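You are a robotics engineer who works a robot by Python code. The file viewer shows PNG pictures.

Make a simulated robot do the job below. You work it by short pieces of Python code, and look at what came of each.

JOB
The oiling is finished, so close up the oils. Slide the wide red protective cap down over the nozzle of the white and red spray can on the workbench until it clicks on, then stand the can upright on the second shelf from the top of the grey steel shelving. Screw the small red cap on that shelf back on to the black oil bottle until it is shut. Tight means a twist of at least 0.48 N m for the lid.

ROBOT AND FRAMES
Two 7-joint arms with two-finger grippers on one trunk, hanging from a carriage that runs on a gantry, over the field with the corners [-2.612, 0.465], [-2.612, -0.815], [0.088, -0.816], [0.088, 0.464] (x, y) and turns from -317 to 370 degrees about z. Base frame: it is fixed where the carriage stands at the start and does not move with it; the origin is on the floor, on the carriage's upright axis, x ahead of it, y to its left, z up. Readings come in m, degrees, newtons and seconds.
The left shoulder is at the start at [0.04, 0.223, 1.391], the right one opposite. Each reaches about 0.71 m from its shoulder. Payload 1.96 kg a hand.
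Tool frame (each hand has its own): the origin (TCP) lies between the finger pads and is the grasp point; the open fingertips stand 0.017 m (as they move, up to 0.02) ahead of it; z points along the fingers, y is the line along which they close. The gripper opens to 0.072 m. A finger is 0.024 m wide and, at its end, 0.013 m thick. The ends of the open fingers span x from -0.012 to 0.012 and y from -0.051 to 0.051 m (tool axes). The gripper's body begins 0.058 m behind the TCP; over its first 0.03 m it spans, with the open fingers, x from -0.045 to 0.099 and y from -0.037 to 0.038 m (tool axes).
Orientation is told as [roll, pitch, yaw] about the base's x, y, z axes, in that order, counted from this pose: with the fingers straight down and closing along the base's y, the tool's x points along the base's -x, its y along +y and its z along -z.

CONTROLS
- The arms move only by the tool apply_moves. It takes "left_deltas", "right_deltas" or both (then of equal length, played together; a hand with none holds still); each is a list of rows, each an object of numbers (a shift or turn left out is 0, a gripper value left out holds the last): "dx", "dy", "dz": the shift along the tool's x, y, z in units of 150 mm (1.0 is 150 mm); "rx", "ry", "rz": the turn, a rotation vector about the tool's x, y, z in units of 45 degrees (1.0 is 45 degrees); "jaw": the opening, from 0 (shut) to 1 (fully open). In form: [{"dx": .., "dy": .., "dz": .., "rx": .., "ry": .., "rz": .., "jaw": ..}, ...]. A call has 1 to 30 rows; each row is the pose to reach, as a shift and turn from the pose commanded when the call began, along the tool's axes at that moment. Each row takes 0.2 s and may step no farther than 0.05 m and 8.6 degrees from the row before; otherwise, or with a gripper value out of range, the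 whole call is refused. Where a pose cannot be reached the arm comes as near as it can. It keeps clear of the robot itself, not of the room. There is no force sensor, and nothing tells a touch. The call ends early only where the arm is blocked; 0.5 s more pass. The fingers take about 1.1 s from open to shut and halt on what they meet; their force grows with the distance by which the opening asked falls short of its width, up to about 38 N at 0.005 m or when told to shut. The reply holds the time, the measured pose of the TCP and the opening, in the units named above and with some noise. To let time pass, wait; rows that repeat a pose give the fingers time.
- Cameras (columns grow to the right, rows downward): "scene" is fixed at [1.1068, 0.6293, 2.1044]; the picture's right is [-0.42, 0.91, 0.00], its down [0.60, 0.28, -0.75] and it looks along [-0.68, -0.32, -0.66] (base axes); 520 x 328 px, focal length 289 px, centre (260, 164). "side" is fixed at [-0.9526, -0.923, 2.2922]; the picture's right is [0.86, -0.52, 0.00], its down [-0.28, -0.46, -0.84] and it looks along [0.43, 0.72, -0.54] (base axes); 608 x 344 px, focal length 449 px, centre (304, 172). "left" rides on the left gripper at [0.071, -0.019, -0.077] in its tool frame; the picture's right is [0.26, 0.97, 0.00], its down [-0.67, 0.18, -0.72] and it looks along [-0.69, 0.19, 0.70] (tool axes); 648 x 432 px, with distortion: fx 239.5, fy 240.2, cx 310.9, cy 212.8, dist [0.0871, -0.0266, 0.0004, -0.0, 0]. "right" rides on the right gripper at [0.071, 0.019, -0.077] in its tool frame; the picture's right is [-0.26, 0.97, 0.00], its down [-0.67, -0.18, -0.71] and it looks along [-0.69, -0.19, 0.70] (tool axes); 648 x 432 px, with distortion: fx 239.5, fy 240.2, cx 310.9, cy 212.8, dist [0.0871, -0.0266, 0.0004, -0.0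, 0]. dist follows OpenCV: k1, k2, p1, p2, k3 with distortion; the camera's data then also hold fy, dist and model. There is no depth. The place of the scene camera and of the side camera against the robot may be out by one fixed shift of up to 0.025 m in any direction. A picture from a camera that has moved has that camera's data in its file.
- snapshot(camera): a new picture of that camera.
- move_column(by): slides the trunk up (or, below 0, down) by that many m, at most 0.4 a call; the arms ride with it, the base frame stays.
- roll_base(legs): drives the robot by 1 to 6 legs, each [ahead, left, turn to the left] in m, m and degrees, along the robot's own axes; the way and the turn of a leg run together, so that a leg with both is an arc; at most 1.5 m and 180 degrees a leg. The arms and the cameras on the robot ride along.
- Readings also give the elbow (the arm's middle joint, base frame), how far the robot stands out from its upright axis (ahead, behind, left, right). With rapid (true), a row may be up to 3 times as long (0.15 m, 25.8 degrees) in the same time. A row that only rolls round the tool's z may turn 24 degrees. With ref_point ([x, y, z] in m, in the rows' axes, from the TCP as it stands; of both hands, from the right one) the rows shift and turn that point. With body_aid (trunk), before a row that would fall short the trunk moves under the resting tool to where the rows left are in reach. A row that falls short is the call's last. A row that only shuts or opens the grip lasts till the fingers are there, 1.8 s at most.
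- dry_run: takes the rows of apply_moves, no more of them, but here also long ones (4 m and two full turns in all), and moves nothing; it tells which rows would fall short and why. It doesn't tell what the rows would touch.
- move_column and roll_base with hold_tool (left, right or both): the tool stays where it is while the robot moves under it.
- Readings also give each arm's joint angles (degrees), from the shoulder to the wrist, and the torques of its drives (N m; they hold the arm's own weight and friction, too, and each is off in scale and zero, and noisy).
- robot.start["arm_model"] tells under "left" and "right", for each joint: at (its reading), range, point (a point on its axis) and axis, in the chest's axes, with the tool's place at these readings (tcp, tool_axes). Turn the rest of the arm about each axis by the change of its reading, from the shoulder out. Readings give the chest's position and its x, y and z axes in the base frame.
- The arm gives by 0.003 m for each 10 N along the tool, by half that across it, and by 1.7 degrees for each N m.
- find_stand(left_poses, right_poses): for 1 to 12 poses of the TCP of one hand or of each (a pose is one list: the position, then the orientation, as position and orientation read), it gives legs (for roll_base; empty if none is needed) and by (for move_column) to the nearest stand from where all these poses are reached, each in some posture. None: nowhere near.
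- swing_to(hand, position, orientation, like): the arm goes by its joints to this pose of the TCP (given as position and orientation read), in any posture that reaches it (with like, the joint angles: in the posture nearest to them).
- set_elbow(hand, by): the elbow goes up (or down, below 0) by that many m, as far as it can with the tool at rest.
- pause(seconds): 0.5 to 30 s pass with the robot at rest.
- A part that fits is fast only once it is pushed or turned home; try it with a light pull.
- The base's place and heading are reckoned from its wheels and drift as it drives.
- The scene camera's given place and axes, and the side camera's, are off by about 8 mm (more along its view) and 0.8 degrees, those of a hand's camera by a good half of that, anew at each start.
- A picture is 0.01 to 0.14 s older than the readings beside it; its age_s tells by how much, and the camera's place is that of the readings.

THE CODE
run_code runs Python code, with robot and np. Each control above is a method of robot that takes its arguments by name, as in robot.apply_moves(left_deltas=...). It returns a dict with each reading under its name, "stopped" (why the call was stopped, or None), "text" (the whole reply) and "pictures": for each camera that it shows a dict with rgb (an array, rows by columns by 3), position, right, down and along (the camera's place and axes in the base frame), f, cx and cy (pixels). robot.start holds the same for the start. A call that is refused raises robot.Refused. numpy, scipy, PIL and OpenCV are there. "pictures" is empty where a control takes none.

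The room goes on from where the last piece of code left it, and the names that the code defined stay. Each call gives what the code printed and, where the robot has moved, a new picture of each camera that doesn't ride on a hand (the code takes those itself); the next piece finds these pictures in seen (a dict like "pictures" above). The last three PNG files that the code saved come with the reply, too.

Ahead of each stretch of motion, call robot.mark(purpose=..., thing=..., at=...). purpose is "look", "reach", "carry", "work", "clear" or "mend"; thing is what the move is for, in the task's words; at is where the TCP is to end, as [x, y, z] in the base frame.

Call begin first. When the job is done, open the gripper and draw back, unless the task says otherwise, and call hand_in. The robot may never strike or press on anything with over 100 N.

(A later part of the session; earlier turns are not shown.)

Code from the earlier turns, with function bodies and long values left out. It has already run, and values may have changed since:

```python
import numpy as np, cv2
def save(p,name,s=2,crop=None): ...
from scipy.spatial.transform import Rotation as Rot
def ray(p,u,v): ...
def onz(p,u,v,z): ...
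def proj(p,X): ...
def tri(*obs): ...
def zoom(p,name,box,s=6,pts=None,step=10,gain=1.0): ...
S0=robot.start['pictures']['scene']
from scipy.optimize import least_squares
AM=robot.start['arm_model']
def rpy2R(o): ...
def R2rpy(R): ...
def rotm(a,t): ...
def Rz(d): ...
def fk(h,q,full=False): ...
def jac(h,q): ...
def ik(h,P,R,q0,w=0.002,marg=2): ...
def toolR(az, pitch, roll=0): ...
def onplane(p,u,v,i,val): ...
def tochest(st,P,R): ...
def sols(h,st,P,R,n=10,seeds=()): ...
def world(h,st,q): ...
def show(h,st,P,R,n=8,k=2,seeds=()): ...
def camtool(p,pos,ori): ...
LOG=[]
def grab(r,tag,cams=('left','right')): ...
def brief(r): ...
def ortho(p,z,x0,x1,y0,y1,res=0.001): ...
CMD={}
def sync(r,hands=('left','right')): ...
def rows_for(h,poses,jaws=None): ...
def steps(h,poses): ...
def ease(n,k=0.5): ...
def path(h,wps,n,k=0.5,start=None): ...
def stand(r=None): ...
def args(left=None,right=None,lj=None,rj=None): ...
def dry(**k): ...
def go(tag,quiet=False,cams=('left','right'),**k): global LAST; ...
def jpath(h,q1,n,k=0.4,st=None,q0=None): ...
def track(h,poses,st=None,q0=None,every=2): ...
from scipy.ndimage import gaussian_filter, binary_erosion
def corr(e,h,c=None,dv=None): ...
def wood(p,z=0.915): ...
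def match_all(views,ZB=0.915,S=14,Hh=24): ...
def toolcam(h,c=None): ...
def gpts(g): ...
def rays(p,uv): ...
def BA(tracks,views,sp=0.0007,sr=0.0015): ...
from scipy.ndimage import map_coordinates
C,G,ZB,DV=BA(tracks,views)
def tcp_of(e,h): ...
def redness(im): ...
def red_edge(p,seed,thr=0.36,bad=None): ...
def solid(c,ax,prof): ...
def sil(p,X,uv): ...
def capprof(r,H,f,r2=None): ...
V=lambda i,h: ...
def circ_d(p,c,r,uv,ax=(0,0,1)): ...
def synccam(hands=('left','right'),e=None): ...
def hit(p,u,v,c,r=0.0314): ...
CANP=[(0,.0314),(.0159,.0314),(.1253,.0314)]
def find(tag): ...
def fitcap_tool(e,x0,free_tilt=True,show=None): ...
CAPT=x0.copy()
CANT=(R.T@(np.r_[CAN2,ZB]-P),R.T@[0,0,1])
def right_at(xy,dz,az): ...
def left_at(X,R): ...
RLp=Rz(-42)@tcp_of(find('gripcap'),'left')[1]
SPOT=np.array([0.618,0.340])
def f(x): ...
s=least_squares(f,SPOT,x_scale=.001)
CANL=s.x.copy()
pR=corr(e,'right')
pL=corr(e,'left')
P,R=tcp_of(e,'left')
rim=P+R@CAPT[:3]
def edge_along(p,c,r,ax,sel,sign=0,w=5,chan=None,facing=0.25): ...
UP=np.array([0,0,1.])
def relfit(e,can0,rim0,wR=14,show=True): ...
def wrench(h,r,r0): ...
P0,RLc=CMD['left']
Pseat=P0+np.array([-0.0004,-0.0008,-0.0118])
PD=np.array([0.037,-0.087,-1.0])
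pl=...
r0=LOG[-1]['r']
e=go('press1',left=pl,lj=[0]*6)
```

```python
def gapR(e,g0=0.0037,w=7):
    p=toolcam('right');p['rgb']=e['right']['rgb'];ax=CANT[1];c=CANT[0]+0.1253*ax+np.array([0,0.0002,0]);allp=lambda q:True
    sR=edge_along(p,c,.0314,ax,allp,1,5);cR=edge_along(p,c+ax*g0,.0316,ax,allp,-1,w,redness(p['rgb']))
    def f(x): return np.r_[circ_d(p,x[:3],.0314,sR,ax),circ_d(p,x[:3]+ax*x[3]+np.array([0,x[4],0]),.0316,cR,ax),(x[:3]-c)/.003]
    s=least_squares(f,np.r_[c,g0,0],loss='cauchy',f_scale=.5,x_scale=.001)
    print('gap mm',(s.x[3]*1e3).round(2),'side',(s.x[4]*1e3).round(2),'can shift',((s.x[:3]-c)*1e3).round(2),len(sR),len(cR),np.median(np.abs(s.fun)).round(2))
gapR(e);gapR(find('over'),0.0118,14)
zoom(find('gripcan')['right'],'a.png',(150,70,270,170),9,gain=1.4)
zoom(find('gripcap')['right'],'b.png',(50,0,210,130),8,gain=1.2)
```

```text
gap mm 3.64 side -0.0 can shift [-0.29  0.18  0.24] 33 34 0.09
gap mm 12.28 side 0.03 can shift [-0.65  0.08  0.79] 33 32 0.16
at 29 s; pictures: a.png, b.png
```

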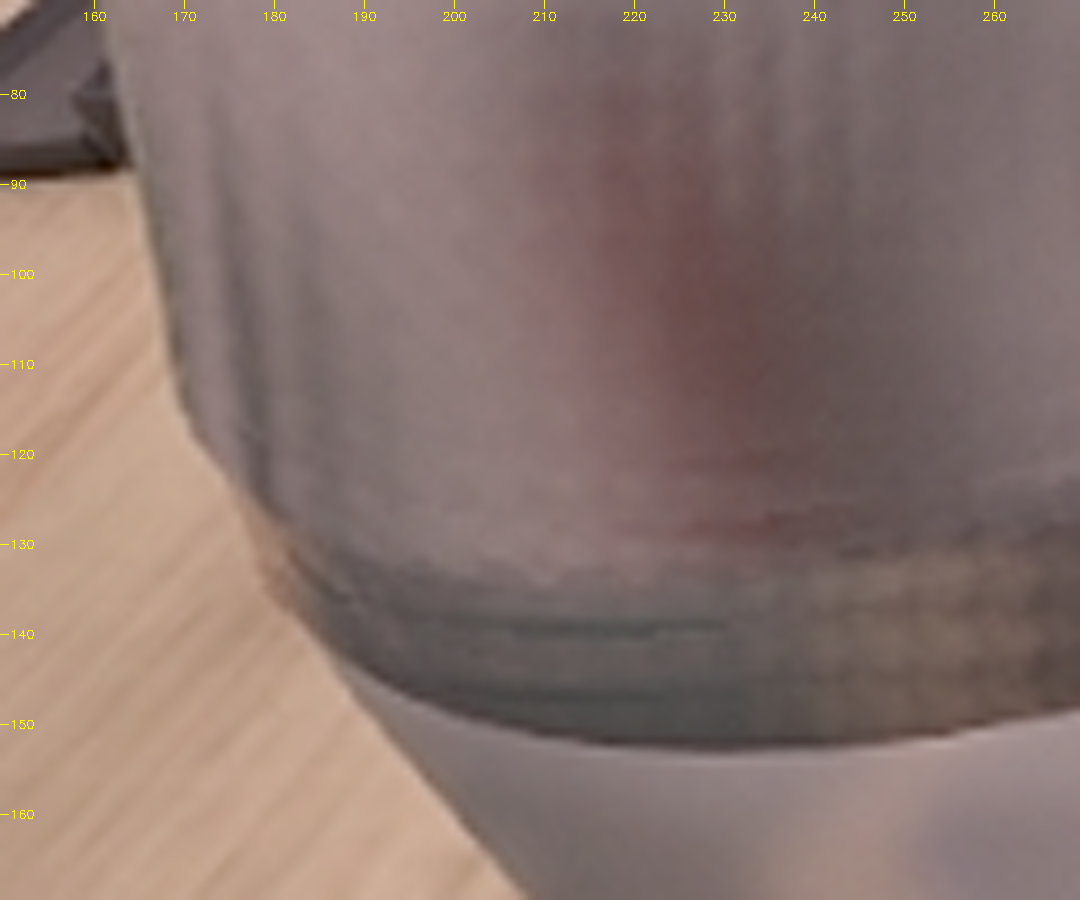

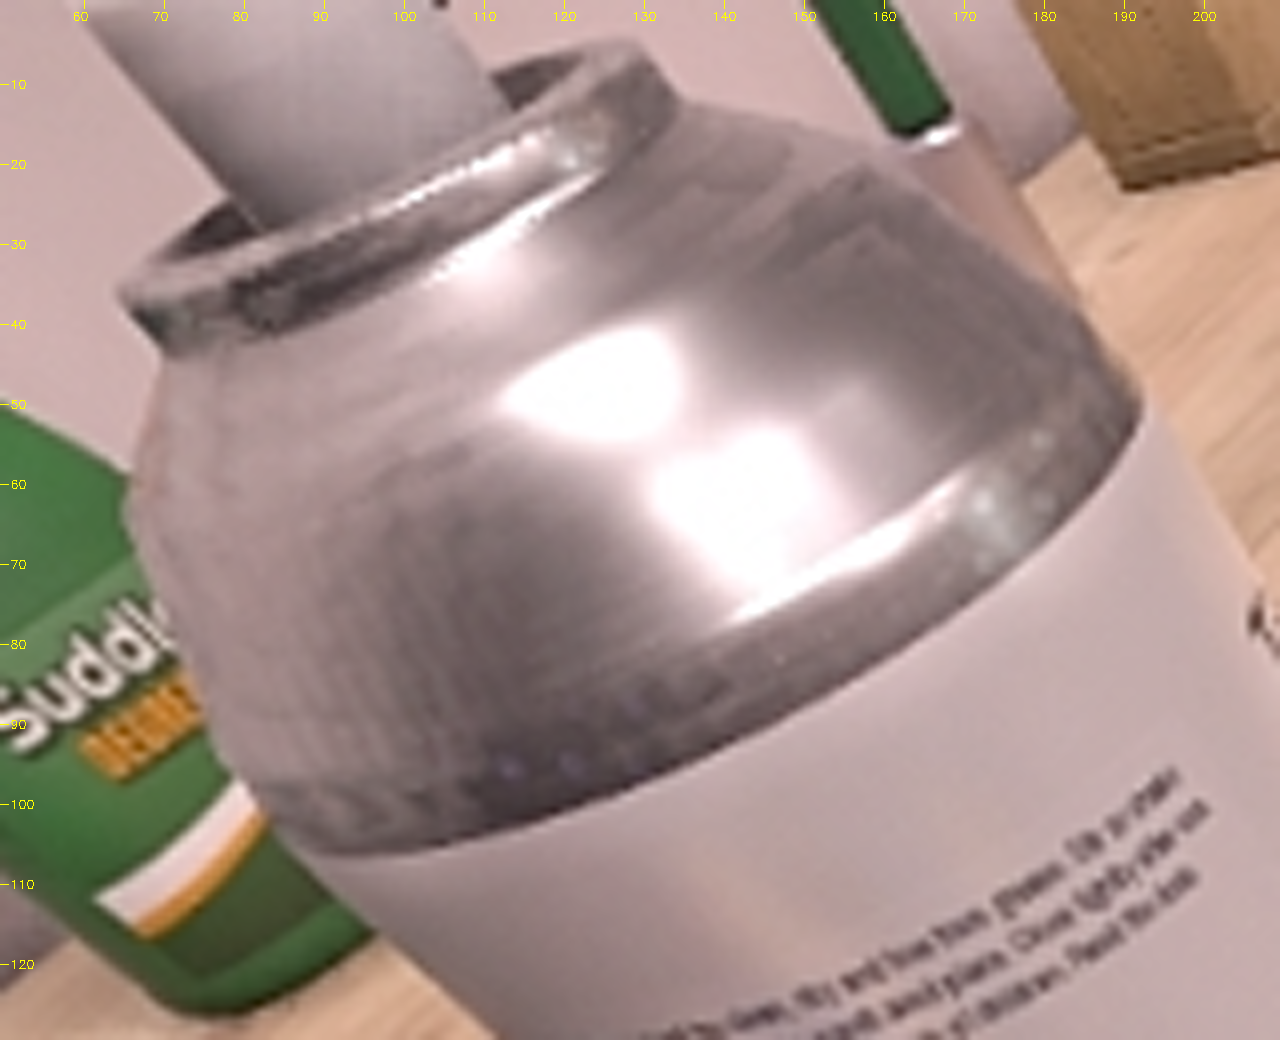

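```python
Pc=P0+np.array([-0.0004,-0.0008,-0.0086])
pl=[(Pc+PD*0.007,RLc),(Pc+PD*0.001,RLc),(Pc+[0,0,0.003],RLc)]
robot.mark(purpose='work',thing='wide red protective cap: light pull to check that it is on',at=[float(v) for v in pl[-1][0]])
e=go('pull1',left=pl,lj=[0]*3)
print('force by left hand',wrench('left',e['r'],r0),'right',wrench('right',e['r'],r0));gapR(e)
zoom(e['right'],'a.png',(100,0,450,200),4,step=20);zoom(e['left'],'b.png',(170,20,450,280),4,step=20,gain=1.3)
```

```text
stopped : None
time : 30.1
left_position : [0.6197, 0.3389, 1.0719]
left_orientation : [-0.3, -10.9, -67.0]
left_finger_gap : 0.0704
left_joint angles : [115.3, -6.1, -3.4, 31.0, -56.5, -71.3, -7.1]
left_joint torques : [25.57, 1.17, 0.77, -5.63, -0.11, 0.78, 0.0]
left_elbow : [0.3714, 0.4435, 1.2444]
right_position : [0.612, 0.3348, 0.9801]
right_orientation : [-1.5, 82.2, -131.7]
right_finger_gap : 0.0668
right_joint angles : [71.8, 16.7, 81.5, 78.4, -12.1, 12.5, 77.2]
right_joint torques : [12.87, -2.63, 4.86, 2.76, -1.6, -0.27, -0.09]
right_elbow : [0.3662, -0.0205, 1.0768]
robot x, y, heading : [0.0812, 0.2482, -0.1]
chest position : [0.0816, 0.2481, 1.1584]
left meas-cmd mm [ 2.5  1.2 -1.9] deg [ 0.11  0.11 -0.09]
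right meas-cmd mm [-2.1 -1.   2.6] deg [ 0.46  0.13 -0.32]
force by left hand (array([0.4, 0.4, 6.1]), array([-0.46,  0.23, -0.04]), array([ 3.68,  0.5 ,  0.68, -1.03,  0.02,  0.48,  0.02])) right (array([-2. ,  1.2, -3.1]), array([-0.45,  0.22, -0.12]), array([-2.2 , -0.62, -1.95,  0.48,  1.31, -0.02, -0.1 ]))
gap mm 3.73 side -0.02 can shift [-0.3   0.18  0.29] 33 34 0.1
at 30 s; pictures: scene, side, a.png, b.png
```

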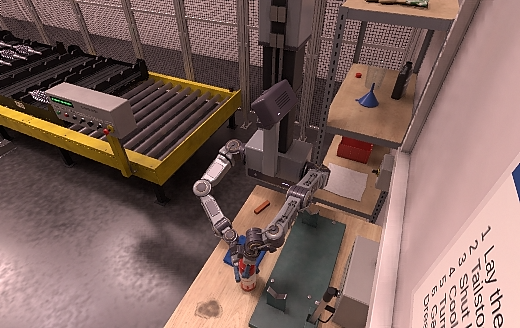

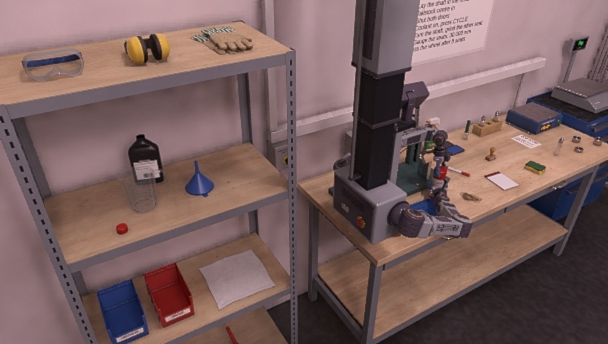

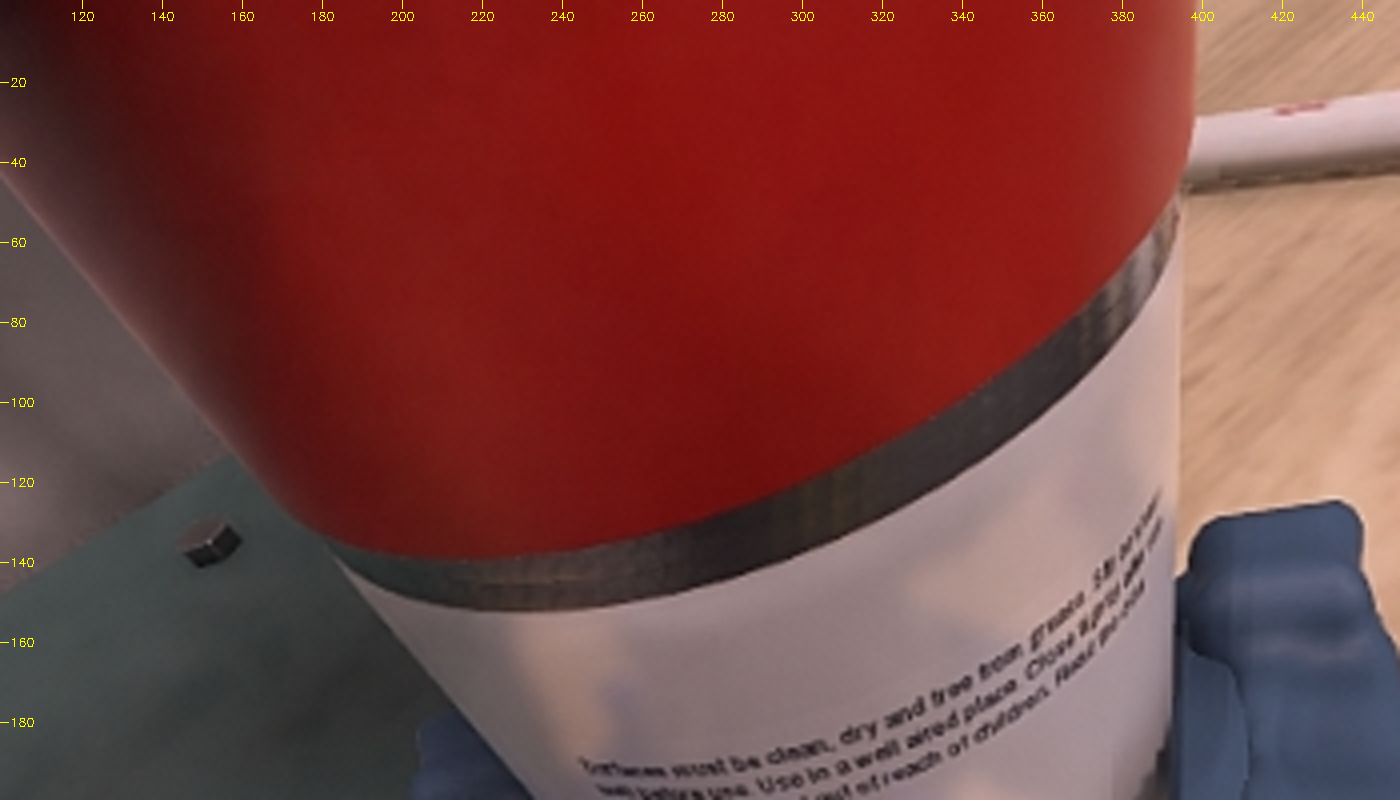

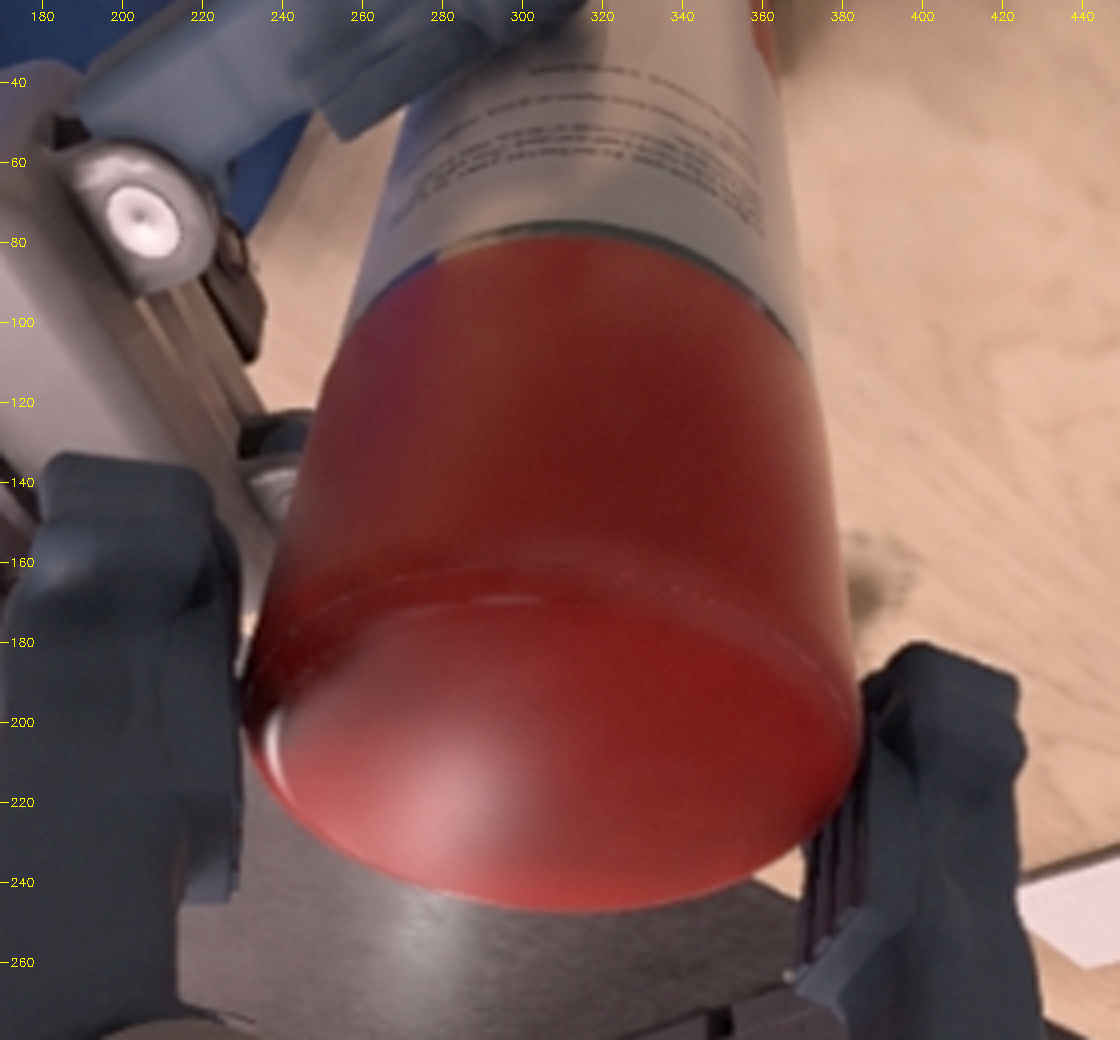

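```python
S1,D1=seen['scene'],seen['side']
zoom(S1,'a.png',(235,70,325,160),11,gain=1.6)
zoom(D1,'b.png',(380,60,460,140),12,gain=1.6)
```

```text
at 30 s; pictures: a.png, b.png
```

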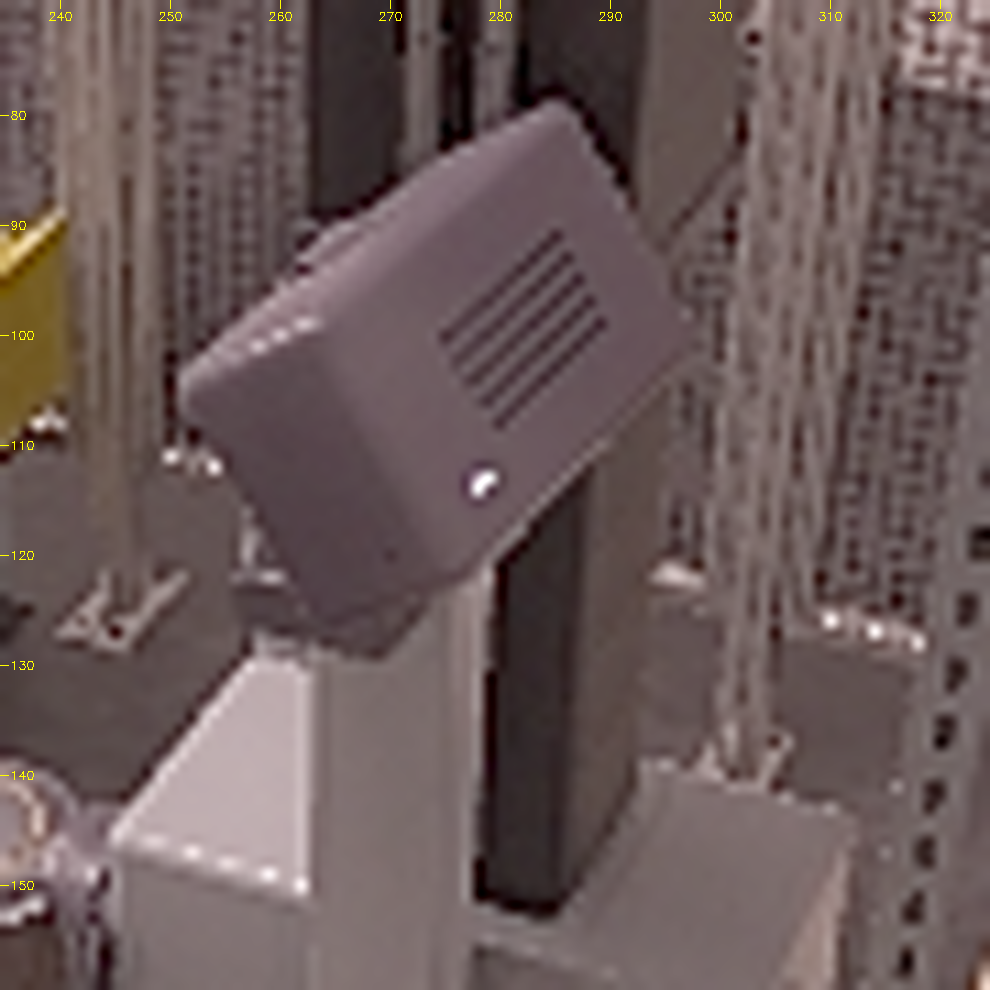

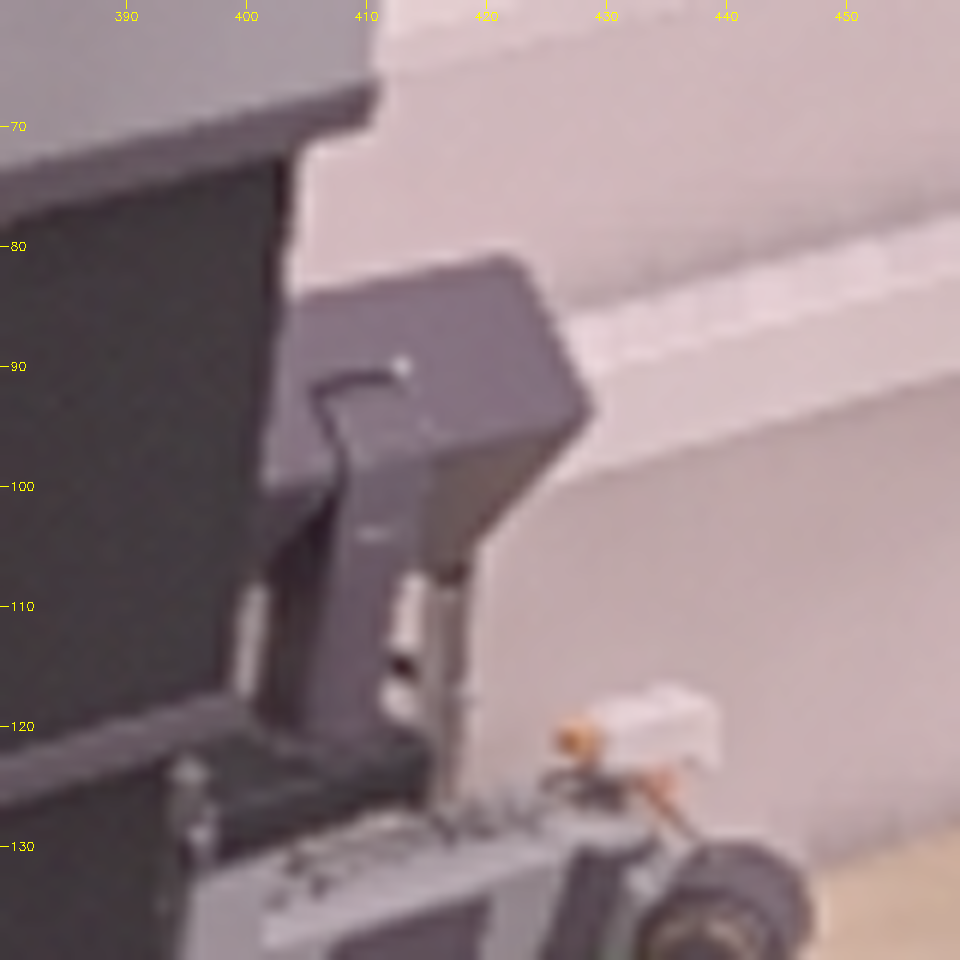

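```python
OFF=np.array([0.013,0.001,-0.008])
ch=np.array([0.0812,0.2482,1.158])
for n_,(a,b) in dict(c1=((251,104),(429,94)),c2=((263.5,98.5),(422,81)),c3=((263.5,126),(419.5,105)),bracket=((256,125),(415,124))).items():
    X,er=tri((S1,*a),(D1,*b));print(n_,(X+OFF-ch).round(3),er)
S0b=dict(S0);S0b['position']=S0['position']-np.array([0,0,1.391])+OFF
S1b=dict(S1);S1b['position']=S1['position']-ch+OFF
for n_,(a,b) in dict(c1=((196,19),(251,104)),c2=((207,8.5),(263.5,98.5)),c3=((210,42),(263.5,126)),c4=((247.5,21),(297.5,100)),c5=((219,35),(275,122.5))).items():
    X,er=tri((S0b,*a),(S1b,*b));print(n_,X.round(3),er)
```

```text
c1 [ 0.247 -0.02   0.431] [0.0006, 0.0006]
c2 [0.251 0.03  0.466] [0.0013, 0.0013]
c3 [0.258 0.033 0.362] [0.0002, 0.0002]
bracket [ 0.196 -0.023  0.314] [0.0038, 0.0038]
c1 [ 0.225 -0.032  0.417] [0.0003, 0.0003]
c2 [0.233 0.022 0.456] [0.0016, 0.0016]
c3 [0.244 0.027 0.352] [0.001, 0.001]
c4 [0.078 0.094 0.388] [0.0, 0.0]
c5 [0.253 0.074 0.385] [0.0002, 0.0002]
at 30 s; pictures: none, as the robot has not moved
```

```python
ZS=1.249
OBS={'shelf':('box',[-1.075,0.37,ZS-0.045],[-0.195,0.81,ZS]),'topbeam':('box',[-1.075,0.37,1.765],[-0.195,0.81,1.81]),
 'upFR':('box',[-0.235,0.365,0],[-0.19,0.41,1.82]),'upBR':('box',[-0.235,0.77,0],[-0.19,0.815,1.82]),'upFL':('box',[-1.08,0.365,0],[-1.035,0.41,1.82]),
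 'wall':('box',[-3,0.82,0],[3,1.0,3]),'jug':('cyl',[-0.757,0.562],0.058,ZS,1.41),'jughandle':('cyl',[-0.675,0.55],0.02,ZS,1.40),
 'funnel':('cyl',[-0.527,0.572],0.055,ZS,ZS+0.03),'funnel2':('cyl',[-0.527,0.572],0.03,ZS,ZS+0.065),'spout':('cyl',[-0.527,0.572],0.008,ZS,1.37),
 'bench':('box',[0.05,0.125,0],[2,0.82,0.902]),'V1':('box',[0.22,0.43,0.9],[0.26,0.54,1.05]),'V2':('box',[0.64,0.43,0.9],[0.68,0.54,1.05]),'fix':('box',[0.15,0.405,0.9],[0.78,0.65,0.942])}
def sdf(o,X):
    if o[0]=='box':
        d=np.maximum(np.array(o[1])-X,X-np.array(o[2]));return np.linalg.norm(np.maximum(d,0),axis=1)+np.minimum(d.max(1),0)
    d=np.stack([np.linalg.norm(X[:,:2]-o[1],axis=1)-o[2],np.maximum(o[3]-X[:,2],X[:,2]-o[4])],1);return np.linalg.norm(np.maximum(d,0),axis=1)+np.minimum(d.max(1),0)
def spheres(h,st,q):
    w=world(h,st,q);R=Rz(st[2])@fk(h,q)[1];P=w[-1];S=[]
    for a,b,r_,n_,nm in((1,3,.055,6,'upper'),(3,4,.052,5,'fore'),(4,5,.052,2,'wrist'),(5,6,.047,2,'wrist')):
        for t in np.linspace(0,1,n_): S.append((w[a]+(w[b]-w[a])*t,r_,nm))
    sy=-1 if h=='left' else 1
    for p,r_,nm in[((0,0,-.095),.045,'hand'),((0,.02,-.072),.025,'hand'),((0,-.02,-.072),.025,'hand'),((-.032,.015,-.072),.016,'hand'),((-.032,-.015,-.072),.016,'hand'),((.08,sy*.02,-.083),.024,'cam'),((.045,0,-.09),.02,'cam')]+[((0,s*y,z),.012,'finger') for s in(1,-1) for y,z in((.042,.008),(.04,-.012),(.035,-.035))]:
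        S.append((P+R@np.array(p),r_,nm))
    return S
def bodyspheres(st):
    Q=Rz(st[2]);c=np.array([st[0],st[1],st[3]])
    L=[((x,y,z),.02,'chest') for x in(-.075,.075) for y in(-.13,.13) for z in(-.075,.08)]+[((.24,-.02,.43),.015,'head'),((.24,.07,.385),.015,'head'),((.24,.03,.46),.015,'head'),((.245,.03,.36),.015,'head'),((.18,0,.32),.03,'head'),((.08,.09,.39),.02,'head')]
    return [(c+Q@np.array(p),r_,nm) for p,r_,nm in L]
def clear(S,obs=None,k=3):
    obs=obs or OBS;X=np.array([s[0] for s in S]);r_=np.array([s[1] for s in S]);out=[]
    for nm,o in obs.items():
        d=sdf(o,X)-r_;i=d.argmin();out.append((round(float(d[i]),3),nm,S[i][2]))
    return sorted(out)[:k]
def show2(nm,h,st,P,R,seed,obs=None):
    q,er,a=ik(h,*tochest(st,P,R),seed)
    print(' ',nm,q.round(0),'ERR %.3f'%er if er>.002 or a>1 else '','el',world(h,st,q)[3].round(2),clear(spheres(h,st,q),obs));return q
for st in [(-0.62,0.09,110,1.44),(-0.60,0.09,112,1.44),(-0.58,0.10,118,1.44)]:
    print(st,clear(bodyspheres(st)))
    q=show2('can','right',st,[-0.31,0.66,ZS+0.075],toolR(80,8,180),[72,17,81,78,-12,12,77])
    q=show2('prebottle','right',st,[-0.57,0.685,ZS+0.125],toolR(165,15,180),[72,30,81,70,-12,-30,77])
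    q=show2('bottle','right',st,[-0.672,0.712,ZS+0.10],toolR(165,15,180),q)
    q=show2('lift','right',st,[-0.672,0.66,ZS+0.28],toolR(165,15,180),q)
    q=show2('work','right',st,[-0.74,0.43,ZS+0.10],toolR(168,15,180),q)
    q=show2('cap','left',st,[-0.855,0.447,ZS+0.02],toolR(110,90),[130,-5,-20,80,-50,-50,0])
    q=show2('screw','left',st,[-0.755,0.433,ZS+0.215],toolR(110,90),[150,-5,-20,70,-50,-70,0])
```

```text
(-0.62, 0.09, 110, 1.44) [(0.045, 'topbeam', 'head'), (0.182, 'shelf', 'chest'), (0.262, 'upFL', 'head')]
  can [ 72.  96.  80. 120. -27.  52.  81.]  el [-0.18  0.29  1.43] [(-0.051, 'upFR', 'fore'), (0.037, 'shelf', 'hand'), (0.102, 'upBR', 'finger')]
  prebottle [ 95.  64.  81.  82.  13. -36.  83.]  el [-0.26  0.41  1.45] [(-0.025, 'upFR', 'upper'), (0.049, 'spout', 'hand'), (0.056, 'funnel2', 'hand')]
  bottle [ 90.  43.  83.  67.   9. -31.  84.]  el [-0.35  0.45  1.44] [(0.03, 'spout', 'fore'), (0.053, 'funnel2', 'wrist'), (0.053, 'wall', 'finger')]
  lift [114.  47.  88.  79.  29. -28.  96.]  el [-0.32  0.43  1.52] [(0.036, 'upFR', 'upper'), (0.105, 'wall', 'finger'), (0.109, 'jug', 'finger')]
  work [ 91.  52.  80. 137.   7.  27.  90.]  el [-0.31  0.44  1.44] [(0.021, 'jug', 'finger'), (0.025, 'upFR', 'upper'), (0.063, 'jughandle', 'finger')]
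  cap [143. -21.   2.  96. -21. -42.  29.]  el [-0.81  0.24  1.62] [(-0.0, 'shelf', 'finger'), (0.046, 'jug', 'wrist'), (0.121, 'upFL', 'fore')]
  screw [162. -15.  21.  80. -29. -76.  53.]  el [-0.81  0.17  1.67] [(0.059, 'topbeam', 'fore'), (0.067, 'jug', 'finger'), (0.094, 'jughandle', 'finger')]
(-0.6, 0.09, 112, 1.44) [(0.049, 'topbeam', 'head'), (0.179, 'shelf', 'chest'), (0.276, 'upFL', 'head')]
  can [ 71.  96.  80. 122. -31.  56.  78.]  el [-0.17  0.31  1.43] [(-0.059, 'upFR', 'fore'), (0.037, 'shelf', 'hand'), (0.102, 'upBR', 'finger')]
  prebottle [ 95.  65.  82.  84.  13. -33.  83.]  el [-0.25  0.42  1.45] [(-0.036, 'upFR', 'upper'), (0.049, 'spout', 'hand'), (0.056, 'funnel2', 'hand')]
  bottle [ 89.  44.  84.  69.   9. -28.  84.]  el [-0.34  0.46  1.43] [(0.033, 'spout', 'fore'), (0.053, 'funnel2', 'wrist'), (0.053, 'wall', 'finger')]
  lift [113.  48.  89.  80.  30. -25.  97.]  el [-0.31  0.44  1.52] [(0.031, 'upFR', 'upper'), (0.105, 'wall', 'finger'), (0.109, 'jug', 'finger')]
  work [ 84.  50.  89. 135.  12.  30.  90.]  el [-0.31  0.45  1.42] [(0.021, 'jug', 'finger'), (0.031, 'upFR', 'upper'), (0.063, 'jughandle', 'finger')]
  cap [141. -21.  -1.  93. -23. -43.  27.]  el [-0.8   0.24  1.61] [(-0.0, 'shelf', 'finger'), (0.046, 'jug', 'wrist'), (0.122, 'upFL', 'fore')]
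  screw [161. -15.  20.  79. -29. -76.  50.]  el [-0.79  0.17  1.67] [(0.06, 'topbeam', 'fore'), (0.067, 'jug', 'finger'), (0.094, 'jughandle', 'finger')]
(-0.58, 0.1, 118, 1.44) [(0.053, 'topbeam', 'head'), (0.164, 'shelf', 'chest'), (0.278, 'upFL', 'head')]
  can [ 68. 102.  75. 129. -47.  58.  68.]  el [-0.16  0.34  1.44] [(-0.062, 'upFR', 'fore'), (0.031, 'shelf', 'fore'), (0.102, 'upBR', 'finger')]
  prebottle [ 92.  75.  88.  94.  16. -27.  83.]  el [-0.23  0.44  1.44] [(-0.028, 'upFR', 'upper'), (0.049, 'spout', 'hand'), (0.056, 'funnel2', 'hand')]
  bottle [ 87.  54.  87.  80.  11. -21.  83.]  el [-0.31  0.49  1.43] [(0.041, 'spout', 'fore'), (0.043, 'upFR', 'upper'), (0.053, 'funnel2', 'wrist')]
  lift [112.  56.  94.  88.  35. -18.  97.]  el [-0.3   0.47  1.5 ] [(0.031, 'upFR', 'upper'), (0.105, 'wall', 'finger'), (0.109, 'jug', 'finger')]
  work [ 77.  52.  95. 139.  15.  38.  91.]  el [-0.32  0.49  1.4 ] [(0.021, 'jug', 'finger'), (0.049, 'upFR', 'upper'), (0.063, 'jughandle', 'finger')]
  cap [138. -21.   3.  88. -20. -46.  23.]  el [-0.8   0.24  1.6 ] [(-0.0, 'shelf', 'finger'), (0.046, 'jug', 'wrist'), (0.125, 'upFL', 'fore')]
  screw [159. -16.  21.  76. -30. -78.  47.]  el [-0.78  0.17  1.66] [(0.061, 'topbeam', 'fore'), (0.067, 'jug', 'finger'), (0.094, 'jughandle', 'finger')]
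at 30 s; pictures: none, as the robot has not moved
```

```python
def ikel(h,st,P,R,q0,elz=None,marg=3,it=30):
    p,r_=tochest(st,P,R);rg=np.array(AM[h]['range']);lo,hi=rg[:,0]+marg,rg[:,1]-marg;q=np.clip(np.array(q0,float),lo,hi)
    for i in range(it):
        Pq,Rq,pts,ax=fk(h,q,True);J=np.vstack([np.cross(ax,Pq-pts).T,ax.T*0.2])
        er=np.r_[p-Pq,Rot.from_matrix(r_@Rq.T).as_rotvec()*0.2]
        if elz is not None:
            je=np.r_[np.cross(ax[:3],pts[3]-pts[:3])[:,2],np.zeros(4)];J=np.vstack([J,0.1*je]);er=np.r_[er,0.1*(elz-pts[3][2])]
        dq=np.degrees(J.T@np.linalg.solve(J@J.T+1e-5*np.eye(len(er)),er));m=np.abs(dq).max()
        q=np.clip(q+dq*min(1,15/(m+1e-9)),lo,hi)
        if m<0.05: break
    Pq,Rq=fk(h,q);return q,max(np.linalg.norm(p-Pq),0.2*Rot.from_matrix(r_@Rq.T).magnitude())
def margin(h,q):
    rg=np.array(AM[h]['range']);m=np.minimum(q-rg[:,0],rg[:,1]-q);m[3]=min(m[3],q[3]-20);return m[:6].min()
def scan(nm,h,st,P,R,seed,zs=(0,0.06,0.12,0.17)):
    out=[]
    for z in zs:
        q,er=ikel(h,st,P,R,seed,z)
        if er>0.003: out.append('  --  ');continue
        c=clear(spheres(h,st,q),k=2);c=[x for x in c if not(h=='left' and x[1]=='shelf')][0]
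        out.append('%.2f: m%2d c%.3f %s/%s'%(world(h,st,q)[3][2],margin(h,q),c[0],c[1],c[2]))
    print(' %-9s'%nm,' | '.join(out))
for st in [(-0.66,0.09,108,1.44),(-0.70,0.10,116,1.44),(-0.66,0.11,122,1.44),(-0.70,0.09,104,1.47)]:
    print(st,clear(bodyspheres(st),k=1))
    scan('can','right',st,[-0.35,0.70,ZS+0.075],toolR(85,8,180),[90,50,70,90,0,30,80])
    scan('can-in','right',st,[-0.37,0.56,ZS+0.11],toolR(85,8,180),[90,50,70,120,0,30,80])
    scan('prebottle','right',st,[-0.585,0.69,ZS+0.13],toolR(165,18,180),[95,50,80,80,10,-36,83])
    scan('bottle','right',st,[-0.672,0.712,ZS+0.10],toolR(165,18,180),[95,40,80,70,10,-36,83])
    scan('lift','right',st,[-0.672,0.66,ZS+0.28],toolR(165,18,180),[114,47,88,79,29,-28,96])
    scan('work','right',st,[-0.80,0.425,ZS+0.10],toolR(170,18,180),[90,40,80,130,7,27,90])
    scan('cap','left',st,[-0.855,0.447,ZS+0.02],toolR(110,90),[130,-5,-20,80,-50,-50,0],(0.05,0.1,0.15,0.2))
    scan('screw','left',st,[-0.82,0.428,ZS+0.215],toolR(110,90),[150,-5,-20,70,-50,-70,0],(0.1,0.15,0.2,0.24))
```

```text
(-0.66, 0.09, 108, 1.44) [(0.041, 'topbeam', 'head')]
 can       1.44: m36 c-0.033 upFR/fore | 1.50: m21 c-0.025 upFR/upper | 1.56: m26 c0.020 upFR/upper |   --  
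 can-in      --   |   --   |   --   |   --  
 prebottle 1.44: m48 c0.017 upFR/upper | 1.50: m51 c0.026 upFR/upper | 1.53: m18 c0.053 spout/hand |   --  
 bottle    1.44: m45 c0.033 spout/fore | 1.49: m31 c0.041 spout/fore |   --   |   --  
 lift        --   | 1.50: m32 c0.072 upFR/upper | 1.56: m38 c0.057 upFR/upper | 1.61: m26 c0.100 topbeam/upper
 work      1.44: m12 c0.033 jug/finger | 1.50: m12 c0.033 jug/finger | 1.56: m12 c0.033 jug/finger | 1.61: m13 c0.033 jug/finger
 cap         --   |   --   |   --   | 1.63: m 9 c0.046 jug/wrist
 screw       --   |   --   |   --   | 1.68: m 4 c0.058 topbeam/fore
(-0.7, 0.1, 116, 1.44) [(0.048, 'topbeam', 'head')]
 can       1.44: m32 c0.000 upFR/fore | 1.50: m33 c0.004 upFR/upper | 1.56: m 7 c0.037 shelf/hand |   --  
 can-in      --   |   --   |   --   |   --  
 prebottle 1.44: m45 c0.028 upFR/upper | 1.50: m20 c0.035 upFR/upper | 1.55: m 9 c0.054 spout/hand |   --  
 bottle    1.44: m61 c0.035 spout/fore | 1.50: m47 c0.029 spout/fore | 1.53: m16 c0.044 spout/wrist |   --  
 lift        --   | 1.50: m40 c0.065 upFR/upper | 1.56: m11 c0.061 upFR/upper | 1.61: m 5 c0.096 upFR/upper
 work        --   |   --   |   --   |   --  
 cap         --   |   --   |   --   |   --  
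 screw       --   |   --   |   --   | 1.67: m 8 c0.061 topbeam/fore
(-0.66, 0.11, 122, 1.44) [(0.053, 'topbeam', 'head')]
 can       1.44: m23 c-0.025 upFR/fore | 1.50: m23 c-0.029 upFR/upper |   --   |   --  
 can-in      --   |   --   |   --   |   --  
 prebottle 1.44: m46 c-0.006 upFR/upper |   --   | 1.56: m 9 c0.053 upFR/upper | 1.58: m 9 c0.054 spout/hand
 bottle    1.44: m52 c0.041 spout/fore | 1.50: m37 c0.037 spout/fore | 1.56: m16 c0.044 spout/wrist |   --  
 lift        --   | 1.50: m37 c0.046 upFR/upper |   --   |   --  
 work        --   |   --   |   --   |   --  
 cap         --   |   --   |   --   |   --  
 screw       --   |   --   |   --   | 1.67: m 8 c0.062 topbeam/fore
(-0.7, 0.09, 104, 1.47) [(0.038, 'topbeam', 'head')]
 can       1.47: m45 c-0.004 upFR/fore | 1.53: m38 c0.010 upFR/upper | 1.58: m45 c0.037 shelf/hand |   --  
 can-in    1.47: m 7 c0.055 upFR/fore |   --   |   --   |   --  
 prebottle 1.47: m47 c0.049 upFR/upper | 1.52: m32 c0.054 spout/hand |   --   |   --  
 bottle    1.47: m39 c0.021 spout/fore | 1.49: m32 c0.024 spout/fore |   --   |   --  
 lift        --   | 1.53: m45 c0.077 upFR/upper | 1.59: m38 c0.083 upFR/upper | 1.63: m17 c0.083 topbeam/upper
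 work      1.47: m11 c0.033 jug/finger | 1.53: m11 c0.033 jug/finger | 1.59: m12 c0.033 jug/finger | 1.63: m13 c0.033 jug/finger
 cap         --   |   --   |   --   | 1.65: m 6 c0.046 jug/wrist
 screw       --   |   --   |   --   | 1.71: m 3 c0.050 topbeam/fore
at 30 s; pictures: none, as the robot has not moved
```

```python
def best(h,st,P,R,seeds,zs):
    res=[]
    for z in zs:
        for sd in seeds:
            q,er=ikel(h,st,P,R,sd,z)
            if er<0.003:
                c=[x for x in clear(spheres(h,st,q),k=3) if not(x[1]=='shelf' and x[2] in('finger','hand')) and not (x[1]=='jug' and x[2]=='finger')][0]
                res.append((min(c[0],margin(h,q)*0.003,0.06),margin(h,q),c,q))
    return max(res,key=lambda t:(t[0],t[1])) if res else None
def rep(nm,h,st,P,R,seeds,zs):
    b=best(h,st,P,R,seeds,zs)
    print('  %-9s'%nm,'none' if b is None else 'm%2d %s q%s el%s'%(b[1],b[2],b[3].round(0),world(h,st,b[3])[3].round(2)))
OBS['can']=('cyl',[-0.28,0.62],0.032,ZS,ZS+0.175)
LS=[[150,-5,-20,70,-50,-70,0],[140,10,50,70,50,-60,0]]
for st in [(-0.63,0.085,104,1.49),(-0.66,0.085,104,1.49),(-0.66,0.09,110,1.49),(-0.65,0.08,98,1.49)]:
    print(st,clear(bodyspheres(st),k=1));zs=(-0.04,0,0.04,0.08)
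    rep('prebottle','right',st,[-0.612,0.696,ZS+0.135],toolR(165,18,180),[[95,50,80,80,10,-36,83]],zs)
    rep('bottle','right',st,[-0.667,0.712,ZS+0.10],toolR(165,18,180),[[95,40,80,70,10,-36,83]],zs)
    rep('lift','right',st,[-0.672,0.66,ZS+0.28],toolR(165,18,180),[[114,47,88,79,29,-28,96]],zs)
    rep('work','right',st,[-0.77,0.43,ZS+0.10],toolR(170,18,180),[[90,40,80,130,7,27,90]],zs)
    zs=(0.03,0.06,0.09,0.12,0.15,0.18,0.21)
    rep('cap','left',st,[-0.855,0.447,ZS+0.02],toolR(110,90),LS,zs)
    rep('screw','left',st,[-0.79,0.433,ZS+0.215],toolR(110,90),LS,zs)
```

```text
(-0.63, 0.085, 104, 1.49) [(0.053, 'topbeam', 'head')]
  prebottle m28 (0.05, 'upFR', 'upper') q[ 76.  38. 118.  57.  47. -30.  53.] el[-0.34  0.42  1.45]
  bottle    m24 (0.045, 'spout', 'wrist') q[ 79.  27. 103.  45.  32. -36.  59.] el[-0.39  0.43  1.45]
  lift      m40 (0.057, 'upFR', 'upper') q[ 98.  37. 106.  69.  43. -26.  80.] el[-0.35  0.42  1.53]
  work      m21 (0.07, 'jughandle', 'hand') q[114.  23.  40. 123. -26.  23.  97.] el[-0.4   0.43  1.57]
  cap       m34 (0.046, 'jug', 'wrist') q[122.  14.  45.  98.  50. -26.  -3.] el[-0.95  0.28  1.61]
  screw     m19 (0.037, 'topbeam', 'fore') q[147.   5.  55.  89.  64. -57.  -5.] el[-0.89  0.22  1.7 ]
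(-0.66, 0.085, 104, 1.49) [(0.053, 'topbeam', 'head')]
  prebottle m25 (0.056, 'spout', 'wrist') q[ 75.  40. 122.  55.  52. -32.  48.] el[-0.36  0.42  1.45]
  bottle    m27 (0.045, 'spout', 'wrist') q[ 79.  32. 104.  47.  34. -38.  58.] el[-0.4   0.43  1.45]
  lift      m40 (0.065, 'upFR', 'upper') q[ 99.  42. 105.  71.  43. -29.  79.] el[-0.35  0.42  1.53]
  work      m16 (0.07, 'jughandle', 'hand') q[115.  29.  36. 127. -28.  20.  92.] el[-0.4   0.42  1.57]
  cap       m32 (0.046, 'jug', 'wrist') q[122.  10.  47.  98.  50. -26.   1.] el[-0.97  0.29  1.61]
  screw     m21 (0.038, 'topbeam', 'fore') q[147.   1.  57.  87.  62. -58.  -1.] el[-0.91  0.23  1.7 ]
(-0.66, 0.09, 110, 1.49) [(0.057, 'topbeam', 'head')]
  prebottle m55 (0.045, 'upFR', 'upper') q[111.  54.  41.  76. -20. -36. 101.] el[-0.33  0.43  1.53]
  bottle    m29 (0.045, 'spout', 'wrist') q[104.  31.  16.  56. -54. -22. 129.] el[-0.42  0.46  1.52]
  lift      m45 (0.048, 'upFR', 'upper') q[102.  55. 100.  83.  39. -27.  86.] el[-0.34  0.43  1.53]
  work      m10 (0.07, 'jughandle', 'hand') q[117.  35.  31. 134. -30.  24.  88.] el[-0.4   0.45  1.57]
  cap       m24 (0.046, 'jug', 'wrist') q[121.   1.  46.  92.  46. -30.   0.] el[-0.95  0.27  1.61]
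  screw     m16 (0.043, 'topbeam', 'fore') q[148.  -6.  55.  83.  54. -62.   1.] el[-0.89  0.21  1.7 ]
(-0.65, 0.08, 98, 1.49) [(0.05, 'topbeam', 'head')]
  prebottle m30 (0.056, 'spout', 'wrist') q[ 92.  31.  72.  51.   1. -47.  88.] el[-0.36  0.4   1.49]
  bottle    m 3 (0.009, 'spout', 'fore') q[ 84.  12.  63.  24. -17. -52. 104.] el[-0.44  0.41  1.45]
  lift      m43 (0.072, 'upFR', 'upper') q[111.  30.  74.  63.  12. -39. 100.] el[-0.36  0.39  1.57]
  work      m25 (0.07, 'jughandle', 'hand') q[113.  20.  41. 119. -26.  16.  97.] el[-0.4   0.4   1.57]
  cap       m34 (0.046, 'jug', 'wrist') q[131.  11.  31. 105.  35. -27.   9.] el[-0.94  0.29  1.64]
  screw     m16 (0.034, 'topbeam', 'fore') q[147.  10.  57.  93.  68. -54.  -1.] el[-0.92  0.24  1.7 ]
at 30 s; pictures: none, as the robot has not moved
```

```python
def twist(s0,s1):
    c=Rz(-s0[2])[:2,:2]@(np.array(s1[:2])-s0[:2]);ph=np.radians(s1[2]-s0[2])
    k=1 if abs(ph)<1e-6 else (ph/2)/np.sin(ph/2);v=Rz(-np.degrees(ph)/2)[:2,:2]@c*k
    return [float(v[0]),float(v[1]),float(s1[2]-s0[2])]
def along_leg(s0,leg,n=14):
    out=[]
    for t in np.linspace(0,1,n):
        ph=np.radians(leg[2])*t;k=1 if abs(ph)<1e-6 else np.sin(ph/2)/(ph/2)
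        d=Rz(s0[2]+np.degrees(ph)/2)[:2,:2]@(np.array(leg[:2])*t*k);out.append((s0[0]+d[0],s0[1]+d[1],s0[2]+leg[2]*t,s0[3]))
    return out
def canspheres(st,q):
    P,R=fk('right',q);P=Rz(st[2])@P+[st[0],st[1],st[3]];R=Rz(st[2])@R
    return [(P+R@(CANT[0]+CANT[1]*h),.032,'held') for h in(.032,.08,.143)]
def legclear(s0,s1,qL,qR,held=None,obs=None):
    best_={}
    for s_ in along_leg(s0,twist(s0,s1)):
        for nm,S in(('L',spheres('left',s_,qL)),('R',spheres('right',s_,qR)+(held(s_,qR) if held else [])),('B',bodyspheres(s_))):
            c=clear(S,obs,1)[0]
            if nm not in best_ or c[0]<best_[nm][0][0]: best_[nm]=(c,np.round(s_[:3],2))
    print(np.round(twist(s0,s1),3),best_)
del OBS['can']
st=stand();print(st)
def cw(st,p): return Rz(st[2])@np.array(p)+[st[0],st[1],st[3]]
PLt=cw(st,[0.32,0.17,0.02]);RLt=toolR(st[2]-15,90)
qLt,er=ikel('left',st,PLt,RLt,[150,10,50,100,55,-50,0],0.22);print('left travel',qLt.round(0),er)
pl=[(CMD['left'][0]-[0,0,0.002],RLc)]*2+path('left',[(CMD['left'][0]-0.03*RLc[:,2],RLc),(CMD['left'][0]-0.045*RLc[:,2]+[-0.03,0.012,0.02],RLc)],5,0.5)
qL1=track('left',pl,every=3)
for t in np.linspace(0,1,9):
    q=qL1+(qLt-qL1)*t;w=world('left',st,q);print(round(t,2),w[-1].round(3),w[3].round(2),clear(spheres('left',st,q),k=1))
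PRt=cw(st,[0.40,-0.05,-0.135]);RRt=Rz(-8)@CMD['right'][1]
pr=path('right',[(CMD['right'][0]+[-0.012,-0.012,0.025],CMD['right'][1]),(PRt,RRt)],8,0.7)
qRt=track('right',pr)
CZ=1.47;s0=(st[0],st[1],st[2],CZ);s1=(-0.30,-0.28,15,CZ);sA=(-0.69,-0.075,94,CZ)
legclear(s0,s1,qLt,qRt,canspheres);legclear(s1,sA,qLt,qRt,canspheres)
```

```text
(0.0816, 0.2481, np.float64(0.08594360481195855), 1.1584)
left travel [157.  25.  59. 104.  81. -57. -40.] 0.007565993130164574
0 [0.617 0.338 1.072] z [ 0.07 -0.18 -0.98] q [116.  -7.  -4.  32. -58. -70.  -6.] el [0.37 0.44 1.25] wr [0.6  0.37 1.24] 
3 [0.615 0.343 1.103] z [ 0.07 -0.18 -0.98] q [118.  -5.   1.  31. -55. -77.  -8.] el [0.36 0.45 1.26] wr [0.6  0.37 1.27] 
6 [0.584 0.358 1.138] z [ 0.07 -0.18 -0.98] q [130.  -5.  -6.  44. -67. -71.  -1.] el [0.34 0.45 1.3 ] wr [0.57 0.39 1.31] 
0.0 [0.584 0.358 1.138] [0.34 0.45 1.3 ] [(0.088, 'V2', 'finger')]
0.12 [0.596 0.354 1.145] [0.33 0.47 1.32] [(0.088, 'V2', 'finger')]
0.25 [0.599 0.354 1.149] [0.32 0.48 1.33] [(0.087, 'V2', 'finger')]
0.38 [0.59  0.354 1.15 ] [0.31 0.49 1.34] [(0.086, 'V2', 'finger')]
0.5 [0.569 0.354 1.151] [0.3  0.51 1.35] [(0.092, 'V1', 'upper')]
0.62 [0.537 0.358 1.152] [0.28 0.52 1.36] [(0.092, 'V1', 'upper')]
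0.75 [0.496 0.367 1.157] [0.26 0.53 1.37] [(0.092, 'V1', 'upper')]
0.88 [0.451 0.385 1.166] [0.25 0.55 1.37] [(0.092, 'V1', 'upper')]
1.0 [0.404 0.413 1.179] [0.23 0.56 1.38] [(0.092, 'V1', 'upper')]
0 [0.609 0.331 0.991] z [ 0.64  0.76 -0.14] q [ 73.  18.  82.  82. -11.  14.  78.] el [ 0.37 -0.03  1.08] wr [0.5  0.2  1.01] 
2 [0.583 0.304 1.011] z [ 0.66  0.74 -0.14] q [ 75.  27.  82.  96. -10.  21.  77.] el [ 0.36 -0.07  1.09] wr [0.47 0.18 1.04] 
4 [0.538 0.258 1.021] z [ 0.7   0.7  -0.14] q [ 74.  39.  81. 114. -14.  30.  72.] el [ 0.33 -0.12  1.09] wr [0.42 0.14 1.04] 
6 [0.494 0.211 1.023] z [ 0.73  0.67 -0.14] q [ 71.  52.  78. 129. -21.  33.  65.] el [ 0.29 -0.16  1.09] wr [0.37 0.1  1.05] 
7 [0.482 0.199 1.023] z [ 0.73  0.66 -0.14] q [ 70.  55.  78. 133. -23.  33.  62.] el [ 0.28 -0.17  1.09] wr [0.35 0.08 1.05] 
[-0.449 -0.475 14.914] {'L': ((0.095, 'upFR', 'upper'), array([-0.08,  0.06,  5.82])), 'R': ((0.334, 'V2', 'held'), array([0.08, 0.25, 0.09])), 'B': ((0.117, 'upFR', 'chest'), array([-0.02,  0.14,  3.53]))}
[-6.50e-02  4.73e-01  7.90e+01] {'L': ((0.082, 'topbeam', 'wrist'), array([-0.54, -0.08, 69.69])), 'R': ((0.024, 'shelf', 'held'), array([-6.500e-01, -7.000e-02,  8.792e+01])), 'B': ((0.177, 'topbeam', 'head'), array([-6.200e-01, -7.000e-02,  8.185e+01]))}
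at 30 s; pictures: none, as the robot has not moved
```

```python
PLt=cw(st,[0.335,0.17,0.02]);RLt=toolR(st[2]-22,90)
qLt,er=ikel('left',st,PLt,RLt,[160,15,40,100,55,-50,-20],0.238);print('left travel',qLt.round(0),er)
pl=[(CMD['left'][0]-[0,0,0.002],RLc)]*3+path('left',[(CMD['left'][0]-0.03*RLc[:,2],RLc),(CMD['left'][0]-0.045*RLc[:,2]+[-0.03,0.012,0.02],RLc)],5,0.5)
robot.mark(purpose='clear',thing='wide red protective cap',at=[float(v) for v in PLt])
e=go('release',left=pl,lj=[1]*8);gapR(e)
save(e['left'],'a.png',2)
```

```text
left travel [164.  19.  44. 103.  65. -63. -43.] 7.003682603852715e-08
stopped : None
time : 32.1
left_position : [0.5864, 0.3612, 1.1376]
left_orientation : [0.0, -11.1, -67.1]
left_finger_gap : 0.072
left_joint angles : [128.4, -4.2, -6.3, 41.4, -69.0, -70.9, 1.1]
left_joint torques : [20.26, 1.2, 0.36, -4.41, 0.1, 0.23, -0.09]
left_elbow : [0.3442, 0.4537, 1.2991]
right_position : [0.6125, 0.3341, 0.9776]
right_orientation : [0.5, 82.0, -129.6]
right_finger_gap : 0.0668
right_joint angles : [71.7, 16.5, 81.2, 78.2, -12.1, 12.6, 77.0]
right_joint torques : [15.17, -1.84, 6.75, 2.8, -2.84, -0.18, 0.01]
right_elbow : [0.3671, -0.0238, 1.0761]
robot x, y, heading : [0.0812, 0.2482, -0.1]
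chest position : [0.081, 0.2474, 1.1591]
left meas-cmd mm [ 2.4  3.5 -0.3] deg [ 0.04 -0.24 -0.14]
right meas-cmd mm [-1.6 -1.7  0.1] deg [ 0.13  0.05 -0.2 ]
gap mm 3.72 side -0.05 can shift [-0.26  0.19  0.26] 33 34 0.12
at 32 s; pictures: scene, side, a.png
```

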